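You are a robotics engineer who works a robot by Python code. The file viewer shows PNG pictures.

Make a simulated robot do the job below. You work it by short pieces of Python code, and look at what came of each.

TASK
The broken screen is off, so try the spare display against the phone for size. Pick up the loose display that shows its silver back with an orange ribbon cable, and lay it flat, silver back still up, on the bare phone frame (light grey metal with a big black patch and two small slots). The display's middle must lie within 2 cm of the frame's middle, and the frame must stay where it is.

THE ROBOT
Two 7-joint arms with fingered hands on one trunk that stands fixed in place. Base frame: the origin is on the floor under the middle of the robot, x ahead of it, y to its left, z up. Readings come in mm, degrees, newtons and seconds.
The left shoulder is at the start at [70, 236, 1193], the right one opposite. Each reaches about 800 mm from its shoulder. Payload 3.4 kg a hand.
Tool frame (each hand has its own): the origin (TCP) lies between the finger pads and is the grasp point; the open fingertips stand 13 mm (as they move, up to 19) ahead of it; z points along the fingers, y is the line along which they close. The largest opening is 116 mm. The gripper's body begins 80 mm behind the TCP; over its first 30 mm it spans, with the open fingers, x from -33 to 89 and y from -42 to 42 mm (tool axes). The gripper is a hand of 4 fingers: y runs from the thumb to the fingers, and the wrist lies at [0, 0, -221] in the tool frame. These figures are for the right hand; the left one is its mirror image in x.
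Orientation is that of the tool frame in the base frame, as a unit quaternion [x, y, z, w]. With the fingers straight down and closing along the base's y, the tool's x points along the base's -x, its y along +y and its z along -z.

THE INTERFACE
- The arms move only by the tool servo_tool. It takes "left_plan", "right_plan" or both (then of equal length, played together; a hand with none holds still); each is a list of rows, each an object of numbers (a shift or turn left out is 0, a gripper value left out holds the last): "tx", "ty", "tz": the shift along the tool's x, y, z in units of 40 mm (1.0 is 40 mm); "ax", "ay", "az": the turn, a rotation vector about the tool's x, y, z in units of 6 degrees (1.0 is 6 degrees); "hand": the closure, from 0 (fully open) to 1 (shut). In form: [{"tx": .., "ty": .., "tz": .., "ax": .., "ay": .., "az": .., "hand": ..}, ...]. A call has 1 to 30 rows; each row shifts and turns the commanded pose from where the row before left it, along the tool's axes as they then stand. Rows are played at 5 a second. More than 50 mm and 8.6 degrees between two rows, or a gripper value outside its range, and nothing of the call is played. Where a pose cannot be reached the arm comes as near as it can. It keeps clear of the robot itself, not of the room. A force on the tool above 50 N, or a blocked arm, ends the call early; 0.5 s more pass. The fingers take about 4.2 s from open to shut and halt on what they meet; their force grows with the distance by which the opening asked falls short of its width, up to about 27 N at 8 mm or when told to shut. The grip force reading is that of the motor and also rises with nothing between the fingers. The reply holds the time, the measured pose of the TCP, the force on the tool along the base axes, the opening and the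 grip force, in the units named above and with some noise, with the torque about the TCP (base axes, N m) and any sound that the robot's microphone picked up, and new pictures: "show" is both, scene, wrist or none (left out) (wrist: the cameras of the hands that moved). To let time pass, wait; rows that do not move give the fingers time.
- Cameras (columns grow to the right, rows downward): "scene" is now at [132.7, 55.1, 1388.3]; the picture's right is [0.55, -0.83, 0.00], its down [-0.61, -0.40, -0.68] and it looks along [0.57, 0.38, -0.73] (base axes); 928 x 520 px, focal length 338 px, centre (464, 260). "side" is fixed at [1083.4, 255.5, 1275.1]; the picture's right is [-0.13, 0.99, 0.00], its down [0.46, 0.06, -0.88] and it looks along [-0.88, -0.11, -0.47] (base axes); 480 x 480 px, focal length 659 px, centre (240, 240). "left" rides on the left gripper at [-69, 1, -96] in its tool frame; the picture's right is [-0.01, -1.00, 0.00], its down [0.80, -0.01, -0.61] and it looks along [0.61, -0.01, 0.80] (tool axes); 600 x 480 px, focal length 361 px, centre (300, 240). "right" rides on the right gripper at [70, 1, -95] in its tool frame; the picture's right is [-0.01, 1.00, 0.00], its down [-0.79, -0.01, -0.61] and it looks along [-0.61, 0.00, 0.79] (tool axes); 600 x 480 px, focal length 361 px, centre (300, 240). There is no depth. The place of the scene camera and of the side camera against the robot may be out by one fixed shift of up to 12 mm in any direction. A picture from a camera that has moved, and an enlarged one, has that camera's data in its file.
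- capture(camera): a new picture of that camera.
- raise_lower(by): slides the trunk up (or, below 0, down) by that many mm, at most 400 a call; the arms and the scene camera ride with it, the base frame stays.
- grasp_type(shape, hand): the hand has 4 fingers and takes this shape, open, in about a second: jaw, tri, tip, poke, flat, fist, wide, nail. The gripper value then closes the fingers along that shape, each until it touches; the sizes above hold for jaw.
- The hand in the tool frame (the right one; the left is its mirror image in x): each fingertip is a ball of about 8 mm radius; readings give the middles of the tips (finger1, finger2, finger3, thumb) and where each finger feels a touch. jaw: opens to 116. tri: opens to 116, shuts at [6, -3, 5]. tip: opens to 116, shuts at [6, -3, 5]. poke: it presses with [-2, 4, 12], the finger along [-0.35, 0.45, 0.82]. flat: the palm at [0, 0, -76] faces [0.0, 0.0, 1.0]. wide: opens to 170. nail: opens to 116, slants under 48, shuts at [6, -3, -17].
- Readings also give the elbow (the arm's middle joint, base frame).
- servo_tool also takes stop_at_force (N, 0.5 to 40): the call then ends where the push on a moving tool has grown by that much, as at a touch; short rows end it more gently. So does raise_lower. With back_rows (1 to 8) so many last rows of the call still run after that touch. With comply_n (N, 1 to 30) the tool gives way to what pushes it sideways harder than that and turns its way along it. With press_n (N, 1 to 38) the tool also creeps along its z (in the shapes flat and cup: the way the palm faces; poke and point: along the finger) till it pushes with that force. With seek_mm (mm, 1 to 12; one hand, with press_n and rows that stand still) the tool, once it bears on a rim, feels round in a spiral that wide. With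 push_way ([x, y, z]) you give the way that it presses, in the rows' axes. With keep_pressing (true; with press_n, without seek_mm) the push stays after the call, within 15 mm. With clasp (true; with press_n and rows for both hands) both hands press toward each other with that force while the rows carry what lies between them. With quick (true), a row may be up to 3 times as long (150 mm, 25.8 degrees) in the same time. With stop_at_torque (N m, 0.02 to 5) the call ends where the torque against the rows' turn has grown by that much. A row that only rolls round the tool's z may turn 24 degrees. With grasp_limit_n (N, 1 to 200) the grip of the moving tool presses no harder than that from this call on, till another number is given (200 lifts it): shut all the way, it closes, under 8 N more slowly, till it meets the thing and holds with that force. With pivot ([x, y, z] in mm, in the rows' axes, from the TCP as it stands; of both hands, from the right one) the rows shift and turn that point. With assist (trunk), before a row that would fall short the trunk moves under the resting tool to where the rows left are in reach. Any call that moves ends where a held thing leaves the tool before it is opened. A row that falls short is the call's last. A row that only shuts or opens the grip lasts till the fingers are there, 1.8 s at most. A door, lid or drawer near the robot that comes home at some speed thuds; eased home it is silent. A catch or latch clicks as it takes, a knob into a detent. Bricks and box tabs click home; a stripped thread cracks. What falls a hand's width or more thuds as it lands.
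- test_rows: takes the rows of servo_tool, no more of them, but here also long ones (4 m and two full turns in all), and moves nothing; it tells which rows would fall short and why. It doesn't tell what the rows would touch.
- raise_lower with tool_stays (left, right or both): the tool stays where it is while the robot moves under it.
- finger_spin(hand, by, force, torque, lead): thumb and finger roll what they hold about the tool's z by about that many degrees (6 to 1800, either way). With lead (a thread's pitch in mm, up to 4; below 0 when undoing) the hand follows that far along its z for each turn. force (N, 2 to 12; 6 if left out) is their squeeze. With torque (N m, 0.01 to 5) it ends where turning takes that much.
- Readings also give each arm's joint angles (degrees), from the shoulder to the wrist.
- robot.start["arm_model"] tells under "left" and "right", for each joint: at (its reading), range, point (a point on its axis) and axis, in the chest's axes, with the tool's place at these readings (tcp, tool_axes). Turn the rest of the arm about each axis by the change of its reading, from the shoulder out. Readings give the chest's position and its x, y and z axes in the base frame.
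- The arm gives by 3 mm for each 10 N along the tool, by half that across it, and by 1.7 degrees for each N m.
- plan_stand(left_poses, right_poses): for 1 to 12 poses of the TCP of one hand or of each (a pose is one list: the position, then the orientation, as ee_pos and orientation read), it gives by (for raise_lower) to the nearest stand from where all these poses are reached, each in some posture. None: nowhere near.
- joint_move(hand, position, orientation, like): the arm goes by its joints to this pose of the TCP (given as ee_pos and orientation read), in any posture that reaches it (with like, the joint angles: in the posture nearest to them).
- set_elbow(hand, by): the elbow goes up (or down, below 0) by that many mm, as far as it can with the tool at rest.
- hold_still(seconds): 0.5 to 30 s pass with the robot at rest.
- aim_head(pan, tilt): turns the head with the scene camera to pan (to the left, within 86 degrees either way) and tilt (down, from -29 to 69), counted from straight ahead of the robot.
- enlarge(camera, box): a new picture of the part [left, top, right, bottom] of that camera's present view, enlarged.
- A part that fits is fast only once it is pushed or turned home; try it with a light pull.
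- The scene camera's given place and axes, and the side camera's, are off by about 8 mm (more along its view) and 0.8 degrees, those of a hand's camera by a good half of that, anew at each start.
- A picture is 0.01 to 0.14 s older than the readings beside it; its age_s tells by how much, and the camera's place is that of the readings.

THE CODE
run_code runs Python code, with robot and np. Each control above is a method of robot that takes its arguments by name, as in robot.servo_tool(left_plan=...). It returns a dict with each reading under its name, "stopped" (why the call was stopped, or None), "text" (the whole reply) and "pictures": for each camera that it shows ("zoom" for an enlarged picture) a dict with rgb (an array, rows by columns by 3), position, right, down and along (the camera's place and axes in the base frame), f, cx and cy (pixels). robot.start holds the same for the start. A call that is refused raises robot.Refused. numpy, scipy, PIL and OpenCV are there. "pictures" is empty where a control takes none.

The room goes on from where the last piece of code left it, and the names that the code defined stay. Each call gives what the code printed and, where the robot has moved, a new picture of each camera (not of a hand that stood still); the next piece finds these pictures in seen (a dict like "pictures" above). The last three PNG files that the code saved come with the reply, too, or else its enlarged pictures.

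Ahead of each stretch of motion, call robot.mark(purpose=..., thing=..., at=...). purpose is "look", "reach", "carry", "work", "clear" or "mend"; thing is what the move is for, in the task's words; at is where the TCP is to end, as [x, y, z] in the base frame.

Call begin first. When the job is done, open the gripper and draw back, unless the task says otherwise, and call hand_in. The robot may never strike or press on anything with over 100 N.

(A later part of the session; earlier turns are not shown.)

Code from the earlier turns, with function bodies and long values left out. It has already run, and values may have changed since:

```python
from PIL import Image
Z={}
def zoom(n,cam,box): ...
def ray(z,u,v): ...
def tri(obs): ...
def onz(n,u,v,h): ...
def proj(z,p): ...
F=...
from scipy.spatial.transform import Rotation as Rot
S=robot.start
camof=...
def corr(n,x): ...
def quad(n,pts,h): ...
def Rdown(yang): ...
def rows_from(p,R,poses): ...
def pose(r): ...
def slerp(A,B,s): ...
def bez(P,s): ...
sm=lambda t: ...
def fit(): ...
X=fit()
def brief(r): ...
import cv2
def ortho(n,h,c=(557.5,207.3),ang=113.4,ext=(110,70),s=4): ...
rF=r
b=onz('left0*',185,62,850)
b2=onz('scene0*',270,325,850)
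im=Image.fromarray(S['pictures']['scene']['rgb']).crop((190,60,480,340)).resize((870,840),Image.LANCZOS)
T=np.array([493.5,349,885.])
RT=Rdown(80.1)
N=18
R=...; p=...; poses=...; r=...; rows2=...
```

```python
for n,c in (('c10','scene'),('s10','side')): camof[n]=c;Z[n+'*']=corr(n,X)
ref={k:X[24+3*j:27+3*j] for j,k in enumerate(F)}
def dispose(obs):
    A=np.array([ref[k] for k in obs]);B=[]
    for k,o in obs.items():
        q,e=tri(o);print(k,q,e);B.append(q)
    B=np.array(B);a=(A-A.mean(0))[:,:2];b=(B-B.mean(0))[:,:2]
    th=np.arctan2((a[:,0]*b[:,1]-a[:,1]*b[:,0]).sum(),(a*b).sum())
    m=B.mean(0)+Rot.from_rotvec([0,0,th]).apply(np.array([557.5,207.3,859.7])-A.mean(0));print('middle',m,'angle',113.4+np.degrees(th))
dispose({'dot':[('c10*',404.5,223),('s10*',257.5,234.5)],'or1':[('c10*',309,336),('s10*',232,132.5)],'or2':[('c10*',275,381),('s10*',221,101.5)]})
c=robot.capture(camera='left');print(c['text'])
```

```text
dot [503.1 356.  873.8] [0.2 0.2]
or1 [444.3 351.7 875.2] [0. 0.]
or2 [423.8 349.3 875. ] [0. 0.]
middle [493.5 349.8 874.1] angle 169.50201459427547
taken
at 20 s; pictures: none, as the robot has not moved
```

```python
rows=[{'tz':d/40} for d in (2,2,1.5,1,1,0.8,0.8,0.8,0.8,0.8,0.8,0.8)]
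for i in range(2): rows[i].update(ty=-0.3/40,az=-0.25/6)
r=robot.servo_tool(left_plan=rows,stop_at_force=2.0,show='both');rH=r;brief(r)
zoom('c11','scene',[370,230,510,320]);zoom('s11','side',[325,260,475,410])
```

```text
{'stopped': 'stopped in row 4 (left hand): the held thing left the tool; the commanded pose is now the measured one', 'time_s': 21.4, 'left_ee_pos': [492.0, 348.7, 883.1], 'left_orientation': [0.083, 0.997, 0.002, -0.001], 'left_force': [0.0, 0.2, 0.8], 'left_torque': [-0.03, 0.01, 0.0], 'left_width': 41.6, 'left_gripper_force': 6.9, 'left_shape': 'jaw', 'left_fingertips': [[-18.9, 22.2, 2.9], [18.2, 30.9, 3.6], [18.4, -32.4, 3.8], [-18.6, -25.1, 3.2]], 'left_touch': [None, [19.6, 33.8, 13.3], [16.9, -34.3, 12.8], None], 'left_joint angles': [95.1, 61.9, -111.6, 92.2, -88.5, 72.9, -69.9], 'left_elbow': [224.8, 465.0, 1199.3]}
["left joints allow a turn about the tool's z of: [100.0, -240.0]", 'stopped in row 4 (left hand): the held thing left the tool; the commanded pose is now the measured one']
c11 (520, 928, 3) 1953.0 602.7 173.3
s11 (480, 480, 3) 2110.1 -272.0 -64.0
at 21 s; pictures: scene, left, side, c11.png, s11.png
```

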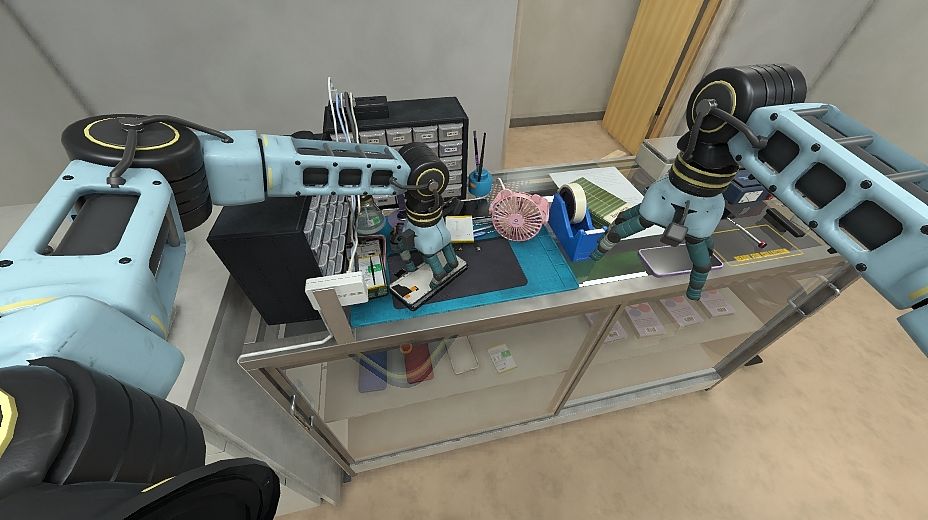

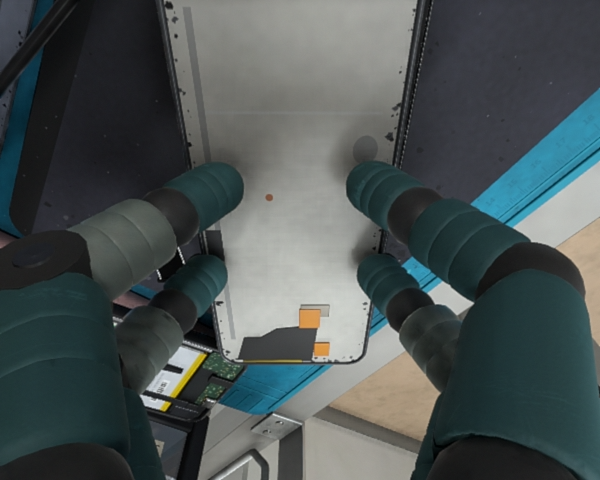

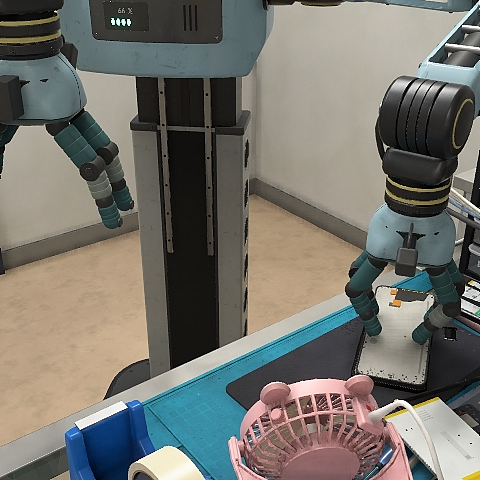

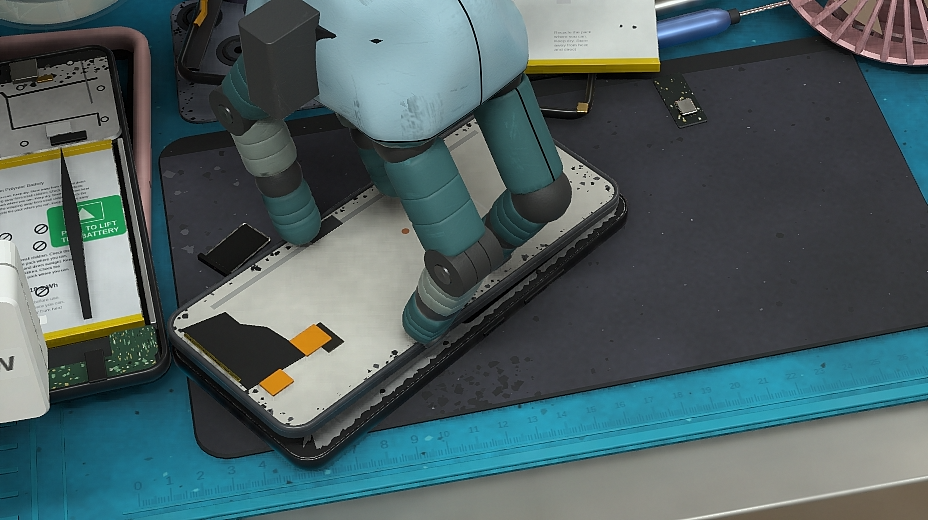

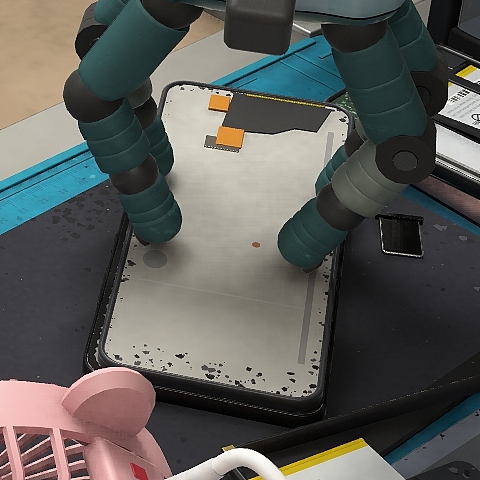

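```python
for n,c in (('c11','scene'),('s11','side')): camof[n]=c;Z[n+'*']=corr(n,X)
dispose({'dot':[('c11*',405.5,231.5),('s11*',256,244.5)],'or1':[('c11*',310.5,339),('s11*',229.5,135.5)],'or2':[('c11*',276.5,382.5),('s11*',219,103)]})
```

```text
dot [503.  355.9 869.6] [0. 0.]
or1 [444.4 351.1 873.9] [0.1 0.1]
or2 [423.9 348.7 874.4] [0.1 0.1]
middle [493.5 349.6 872.1] angle 169.8925530736298
at 21 s; pictures: none, as the robot has not moved
```

```python
rows=[{'ay':-a/6} for a in (0.7,0.7,0.6,0.5,0.4,0.3,0.3)]
r=robot.servo_tool(left_plan=rows,pivot=[-80,0,22],stop_at_force=2.0,show='both');rI=r;brief(r)
zoom('c12','scene',[370,230,510,320]);zoom('s12','side',[325,260,475,410])
```

```text
{'stopped': "stopped in row 3 (left hand): the force on the tool changed by as much as was asked; the commanded pose now lies on the row's line, as far along as the tool got", 'time_s': 22.4, 'left_ee_pos': [491.9, 348.6, 883.4], 'left_orientation': [0.084, 0.996, 0.001, 0.005], 'left_force': [-0.4, 0.0, 0.3], 'left_torque': [0.01, 0.01, 0.02], 'left_width': 41.6, 'left_gripper_force': 7.0, 'left_shape': 'jaw', 'left_fingertips': [[-18.9, 22.2, 2.9], [18.2, 30.9, 3.6], [18.4, -32.4, 3.8], [-18.6, -25.1, 3.2]], 'left_touch': [None, [19.7, 34.3, 13.4], [16.9, -34.6, 13.5], None], 'left_joint angles': [95.1, 62.5, -111.5, 92.9, -89.0, 72.3, -69.6], 'left_elbow': [218.9, 464.9, 1194.6]}
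["left joints allow a turn about the tool's z of: [100.0, -240.0]", "stopped in row 3 (left hand): the force on the tool changed by as much as was asked; the commanded pose now lies on the row's line, as far along as the tool got"]
c12 (520, 928, 3) 1953.0 602.7 173.3
s12 (480, 480, 3) 2110.1 -272.0 -64.0
at 22 s; pictures: scene, side, c12.png, s12.png
```

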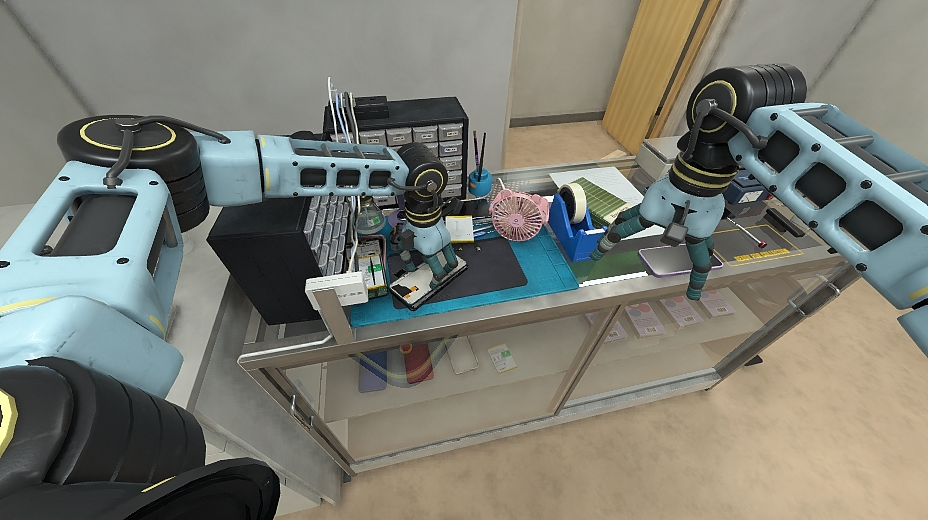

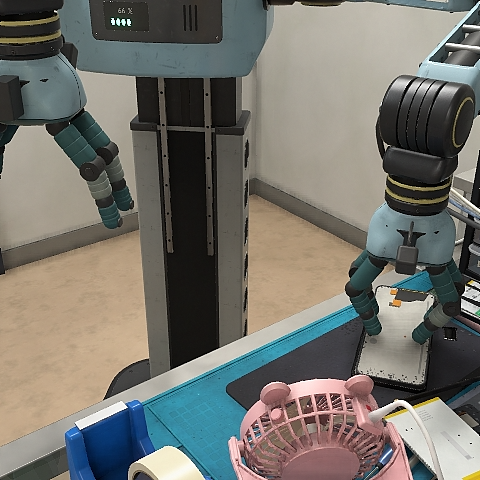

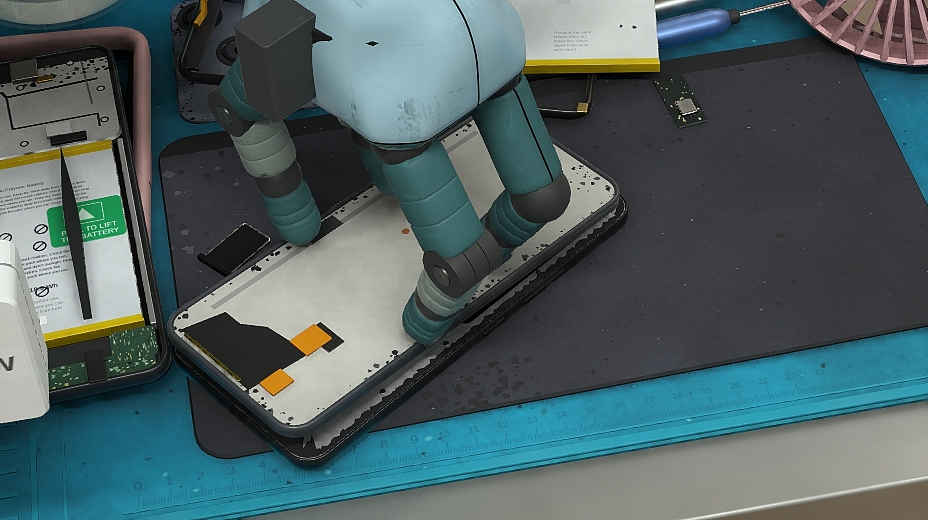

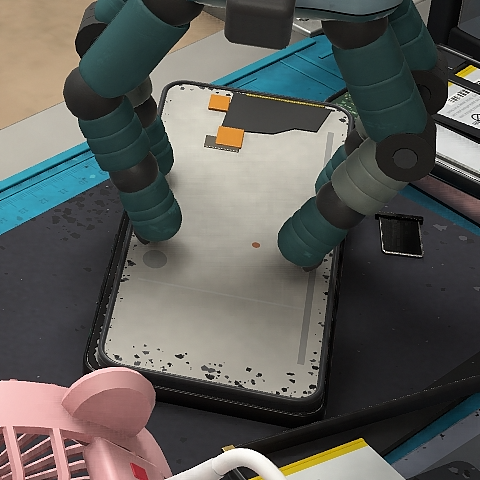

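```python
zoom('l13','left',[170,310,320,430]);zoom('c13','scene',[365,270,425,304]);zoom('s13','side',[400,265,470,335])
```

```text
l13 (480, 600, 3) 1444.1 520.0 -280.0
c13 (520, 928, 3) 5169.7 1519.3 -152.9
s13 (480, 480, 3) 4521.6 -1097.1 -171.4
at 22 s; pictures: l13.png, c13.png, s13.png
```

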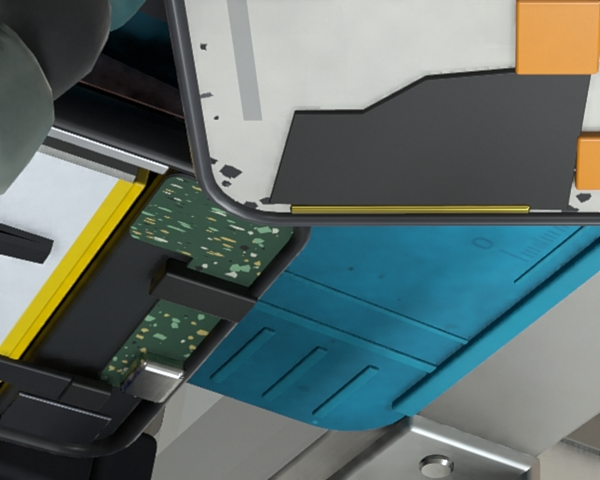

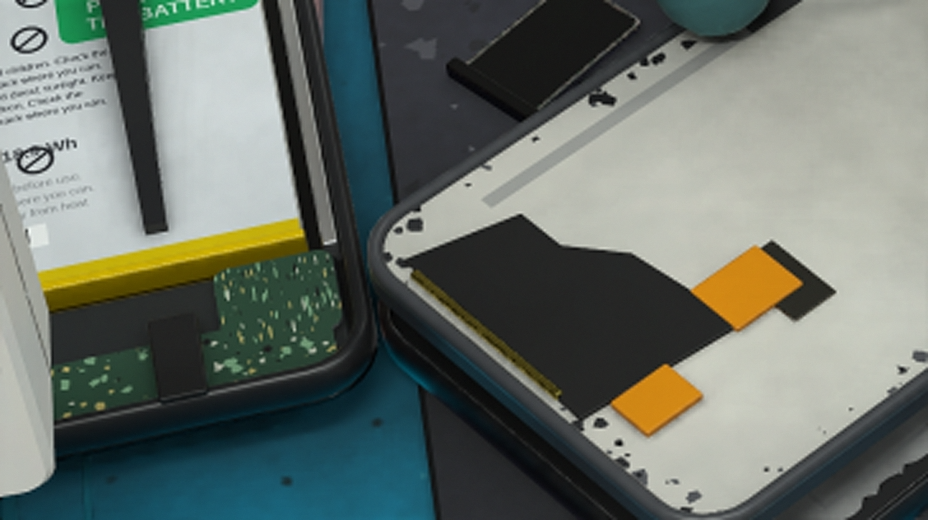

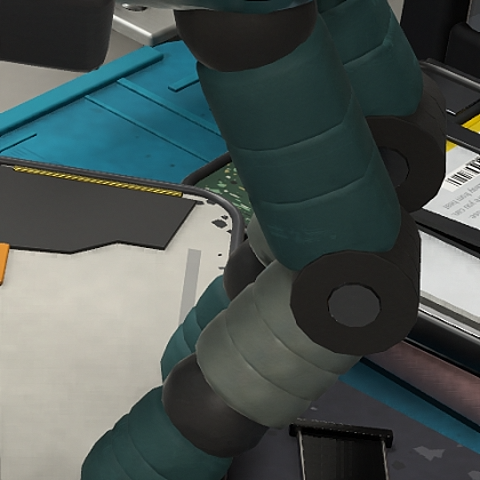

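```python
for i,h in enumerate((861,866,871)):
    ims=[ortho(n,h,c=(424,391),ang=170.1,ext=(45,45),s=4) for n in ('a*','sf*','L1f*')]
    Image.fromarray(np.hstack(ims)).save(f'oc{i}.png')
```

```text
at 22 s; pictures: oc0.png, oc1.png, oc2.png
```

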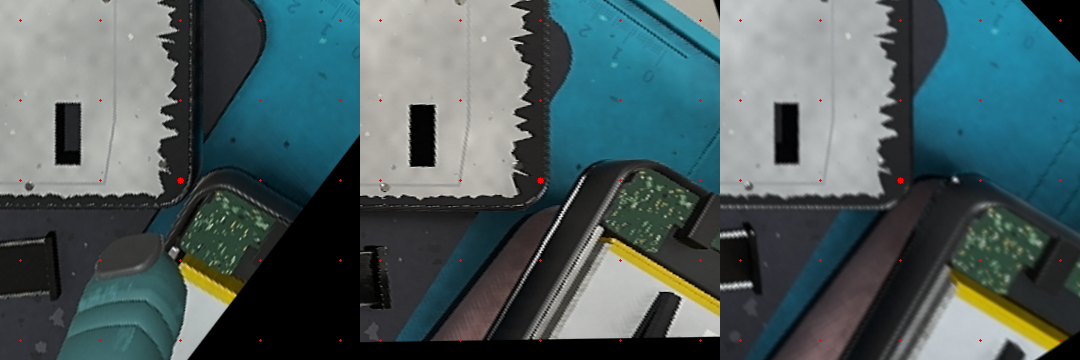

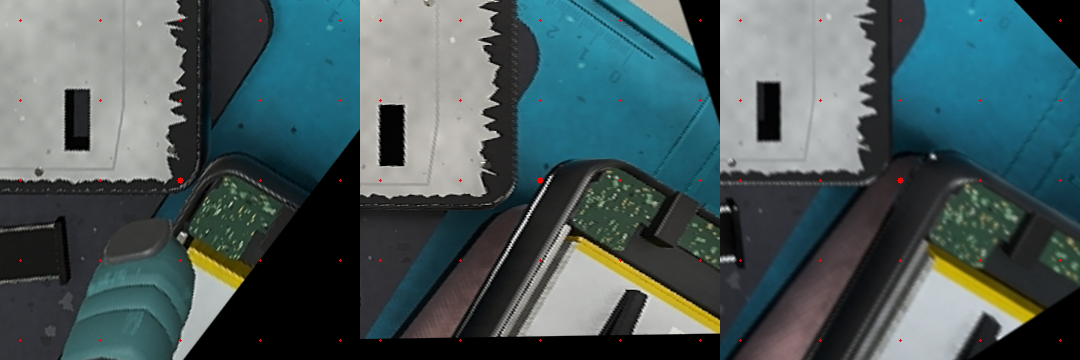

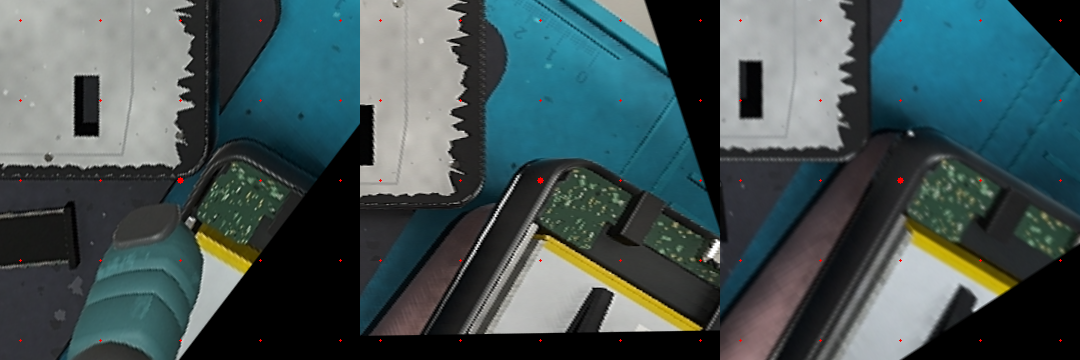

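```python
print(tri([('a*',398,135),('sf*',227,443)]))
def outline(im,c,mid,ang,col,ext=45,s=4):
    a=np.radians(170.1);ex=np.array([np.cos(a),np.sin(a)]);ey=np.array([np.sin(a),-np.cos(a)])
    b=np.radians(ang);fx=np.array([np.cos(b),np.sin(b)]);fy=np.array([np.sin(b),-np.cos(b)])
    P=[np.array(mid)+fx*u*80.5+fy*v*34-np.array(c) for u,v in((1,1),(1,-1),(-1,-1),(-1,1))]
    cv2.polylines(im,[np.array([[(q@ex+ext)*s,(q@ey+ext)*s] for q in P]).round().astype(np.int32)],True,col,1);return im
a=np.radians(170.1);ex=np.array([np.cos(a),np.sin(a)]);ey=np.array([np.sin(a),-np.cos(a)])
new=np.array([493.5,349.6])-5.5*ex-5.5*ey;print(new)
for i,(h,c) in enumerate(((861,(574,368)),(865,(574,368)),(868.7,(424,391)))):
    ims=[outline(outline(np.clip(255*(ortho(n,h,c=c,ang=170.1,ext=(45,45),s=4)/255.)**0.6,0,255).astype('u1'),c,(493.5,349.6),169.9,(255,255,0)),c,new,169.9,(0,255,0)) for n in ('a*','sf*','L1f*')]
    Image.fromarray(np.hstack(ims)).save(f'oc{i}.png')
```

```text
(array([596. , 341.5, 862.4]), array([0.3, 0.3]))
[498.  343.2]
at 22 s; pictures: oc0.png, oc1.png, oc2.png
```

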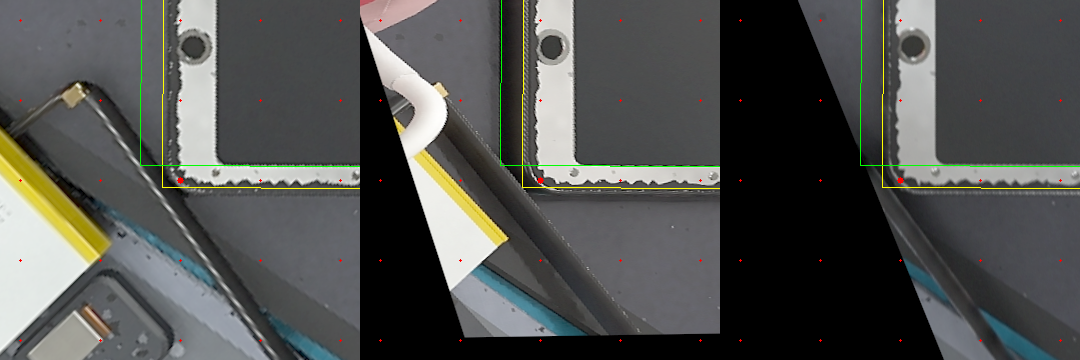

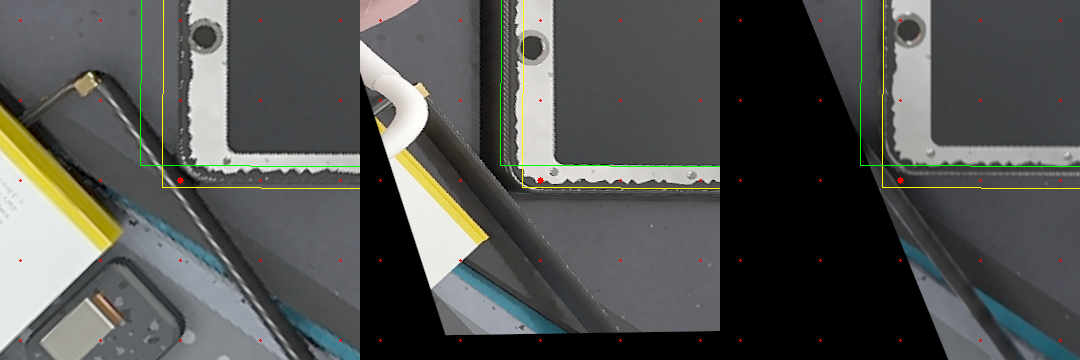

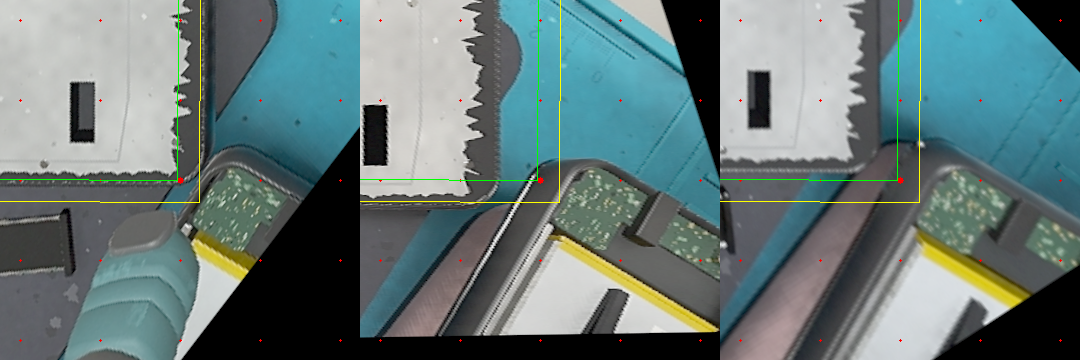

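```python
robot.mark(purpose='mend',thing='loose display: off the neighbouring phone edge and flat onto the bare phone frame',at=[494,340,878])
rows=[{'tx':-4.5*f/40,'ty':-8*f/40} for f in (0.15,0.25,0.3,0.2,0.1)]+[{'ay':-a/6} for a in (0.5,0.7,0.6,0.5,0.4,0.3,0.3,0.3)]
r=robot.servo_tool(left_plan=rows,pivot=[-80,0,22],stop_at_force=2.0,show='both');rJ=r;brief(r)
zoom('c14','scene',[370,230,510,320]);zoom('s14','side',[325,260,475,410])
```

```text
{'stopped': None, 'time_s': 25.5, 'left_ee_pos': [493.8, 339.6, 878.0], 'left_orientation': [0.083, 0.996, -0.001, 0.04], 'left_force': [0.3, 0.1, 2.3], 'left_torque': [-0.05, 0.05, 0.01], 'left_width': 41.6, 'left_gripper_force': 6.5, 'left_shape': 'jaw', 'left_fingertips': [[-18.9, 22.2, 2.9], [18.2, 30.9, 3.6], [18.4, -32.4, 3.8], [-18.6, -25.1, 3.2]], 'left_touch': [None, [20.6, 33.8, 12.4], [16.5, -33.5, 12.9], None], 'left_joint angles': [94.4, 64.2, -111.5, 96.9, -92.6, 68.1, -66.5], 'left_elbow': [212.9, 471.3, 1194.9]}
["left joints allow a turn about the tool's z of: [100.0, -240.0]"]
c14 (520, 928, 3) 1953.0 602.7 173.3
s14 (480, 480, 3) 2110.1 -272.0 -64.0
at 25 s; pictures: scene, left, side, c14.png, s14.png
```

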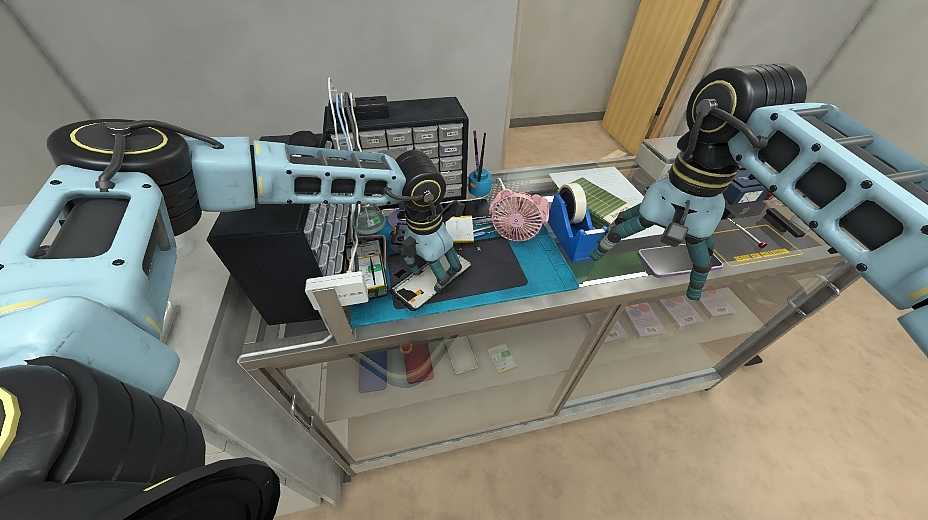

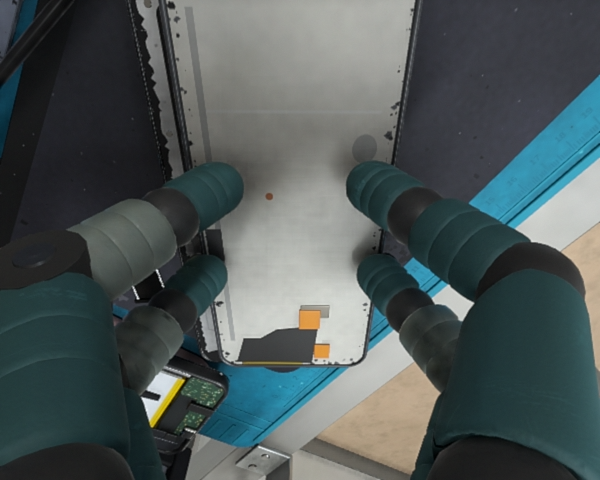

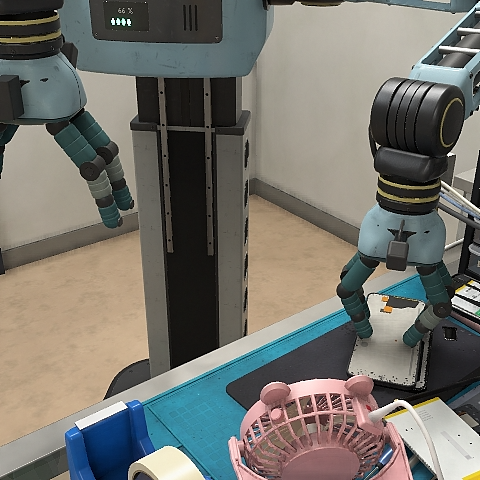

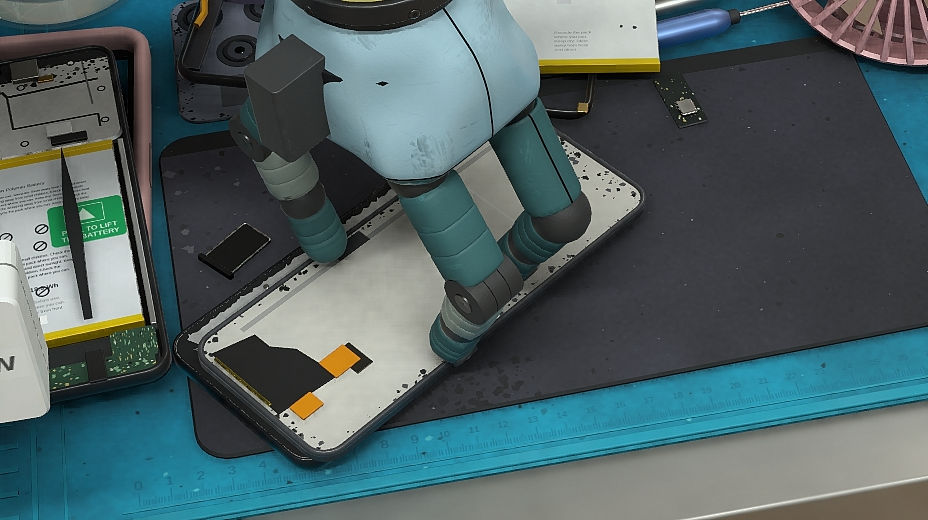

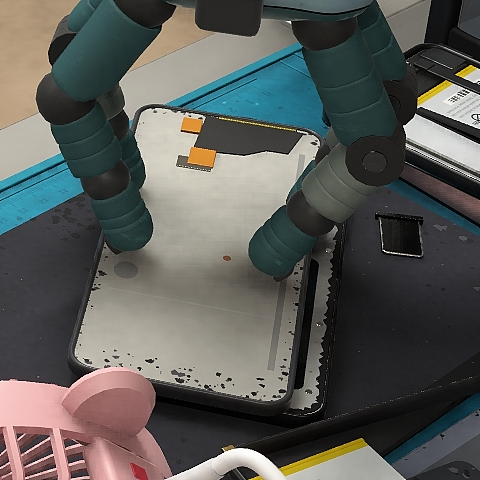

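```python
for n,c in (('c14','scene'),('s14','side')): camof[n]=c;Z[n+'*']=corr(n,X)
dispose({'dot':[('c14*',432.5,246),('s14*',227,258.5)],'or1':[('c14*',340,361),('s14*',201.5,157)],'or2':[('c14*',307,405.5),('s14*',191,125.5)]})
```

```text
dot [505.7 346.7 865. ] [0.1 0.1]
or1 [447.  342.  865.6] [0.1 0.1]
or2 [426.5 339.6 865.6] [0. 0.]
middle [496.2 340.4 864.8] angle 169.89621652637277
at 25 s; pictures: none, as the robot has not moved
```

```python
robot.mark(purpose='clear',thing='display lying on the phone frame',at=[494,330,1030])
r=robot.servo_tool(left_plan=[{'tz':-0.7/40,'hand':0.6},{'hand':0.5}]);brief(r)
if r['stopped'] is None and r['left_gripper_force']<2 and r['left_width']>51:
    p,R=pose(r);E=np.array([494,330,1030.]);N=13
    poses=[(bez([p,p+[0,0,75],E],sm(i/N)),slerp(R,Rdown(80.5),sm(i/N)),max(0,0.5-0.045*i)) for i in range(1,N+1)]
    r=robot.servo_tool(left_plan=rows_from(p,R,poses),show='both');brief(r)
zoom('c15','scene',[380,220,570,330]);zoom('s15','side',[335,280,465,410])
```

```text
{'stopped': None, 'time_s': 27.4, 'left_ee_pos': [494.0, 340.0, 878.0], 'left_orientation': [0.084, 0.996, 0.0, 0.041], 'left_force': [0.2, 0.4, 0.4], 'left_torque': [-0.01, 0.02, -0.01], 'left_width': 59.0, 'left_gripper_force': 0.1, 'left_shape': 'jaw', 'left_fingertips': [[-19.6, 37.5, 5.7], [18.3, 36.8, 4.7], [19.2, -40.2, 4.6], [-19.4, -37.9, 5.2]], 'left_touch': [None, None, [18.1, -39.7, 11.7], None], 'left_joint angles': [94.4, 64.3, -111.5, 96.9, -92.7, 68.2, -66.4], 'left_elbow': [212.9, 471.3, 1194.9]}
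["left joints allow a turn about the tool's z of: [100.0, -240.0]"]
{'stopped': None, 'time_s': 30.5, 'left_ee_pos': [494.5, 331.3, 1029.3], 'left_orientation': [0.082, 0.997, -0.001, 0.003], 'left_force': [0.7, -0.2, 0.2], 'left_torque': [0.0, 0.04, -0.01], 'left_width': 115.8, 'left_gripper_force': 0.0, 'left_shape': 'jaw', 'left_fingertips': [[-19.0, 66.0, 5.0], [19.0, 65.7, 5.0], [19.5, -66.3, 4.7], [-18.4, -66.4, 4.9]], 'left_joint angles': [109.2, 62.2, -103.9, 94.8, -81.1, 92.0, -67.8], 'left_elbow': [215.6, 465.4, 1236.1]}
["left joints allow a turn about the tool's z of: [100.0, -240.0]"]
c15 (520, 928, 3) 1597.9 412.0 189.1
s15 (480, 480, 3) 2434.7 -350.8 -147.7
at 31 s; pictures: scene, left, side, c15.png, s15.png
```

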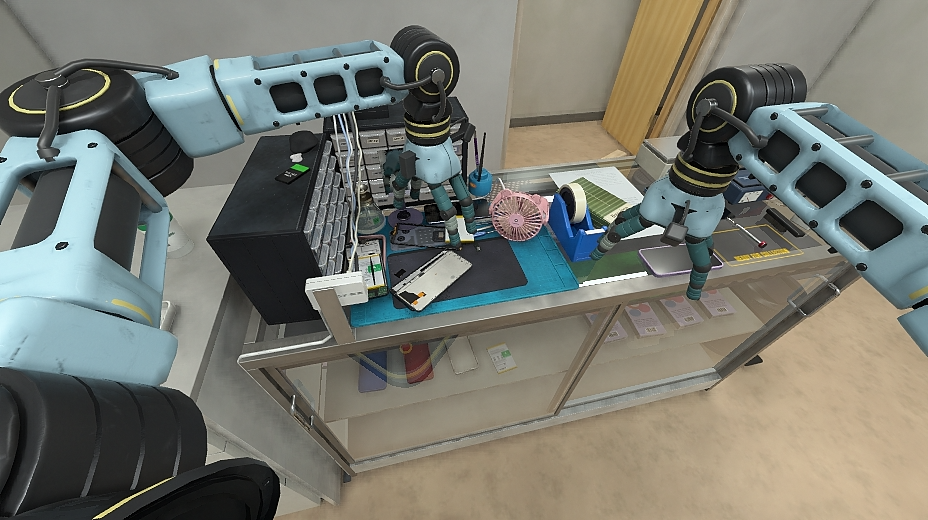

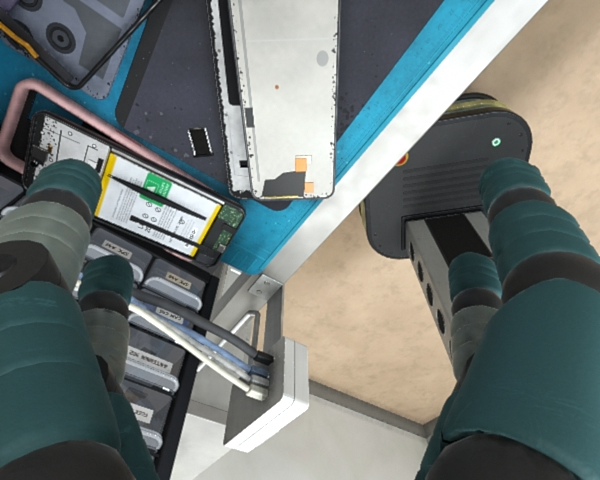

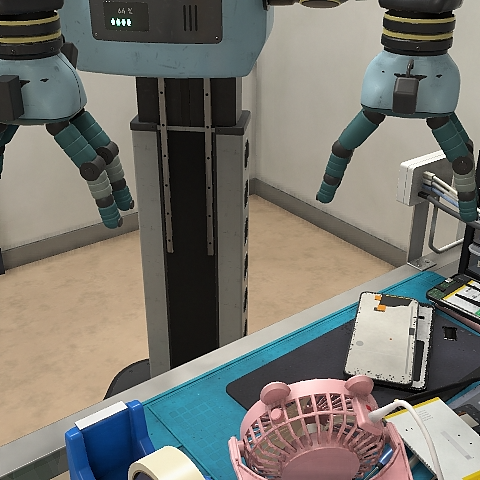

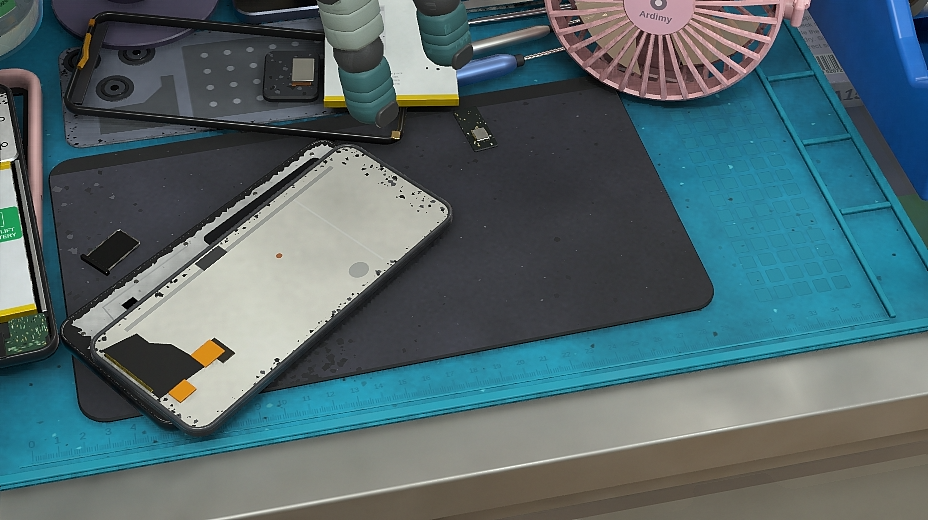

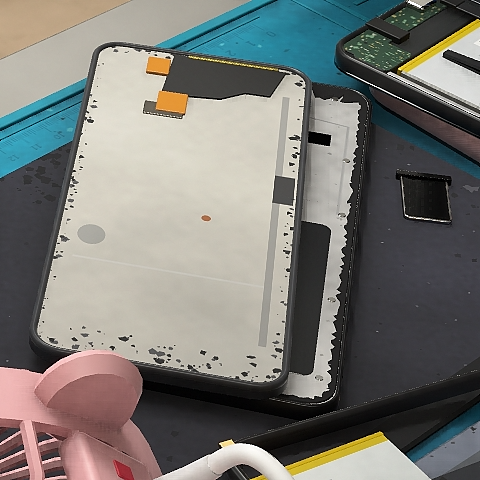

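```python
for n,c in (('c15','scene'),('s15','side')): camof[n]=c;Z[n+'*']=corr(n,X)
dispose({'dot':[('c15*',279,255.5),('s15*',206,218)],'grey':[('c15*',358.5,269.5),('s15*',91,234)],'or1':[('c15*',208,353),('s15*',172,102.5)],'or2':[('c15*',182.5,391),('s15*',158.5,66)]})
quad('s15*',[(96,39),(315,71),(288,391),(27,342)],865);quad('sf*',[(135,54),(373,90),(340,408),(57,355)],860.2)
```

```text
dot [503.7 341.7 865.3] [0.1 0.1]
grey [515.9 308.9 865.2] [0.2 0.2]
or1 [445.2 335.  865.6] [0. 0.]
or2 [424.7 331.9 865.5] [0. 0.]
middle [494.4 335.1 865. ] angle 171.77734821295277
s15* [[411.0, 313.0], [420.0, 381.0], [577.0, 358.0], [566.0, 291.0]] mid [493.3 335.5 865. ] len [ 68.6 158.5  68.1 157.3] ang [ 82.3  -8.3 -98.7 171.9]
sf* [[410.0, 326.0], [421.0, 399.0], [576.0, 372.0], [565.0, 299.0]] mid [492.8 348.9 860.2] len [ 74.3 157.4  73.7 156.8] ang [ 81.8 -10.  -98.6 170.2]
at 31 s; pictures: none, as the robot has not moved
```

Request:
hand_in()

```text
Handed in.
```

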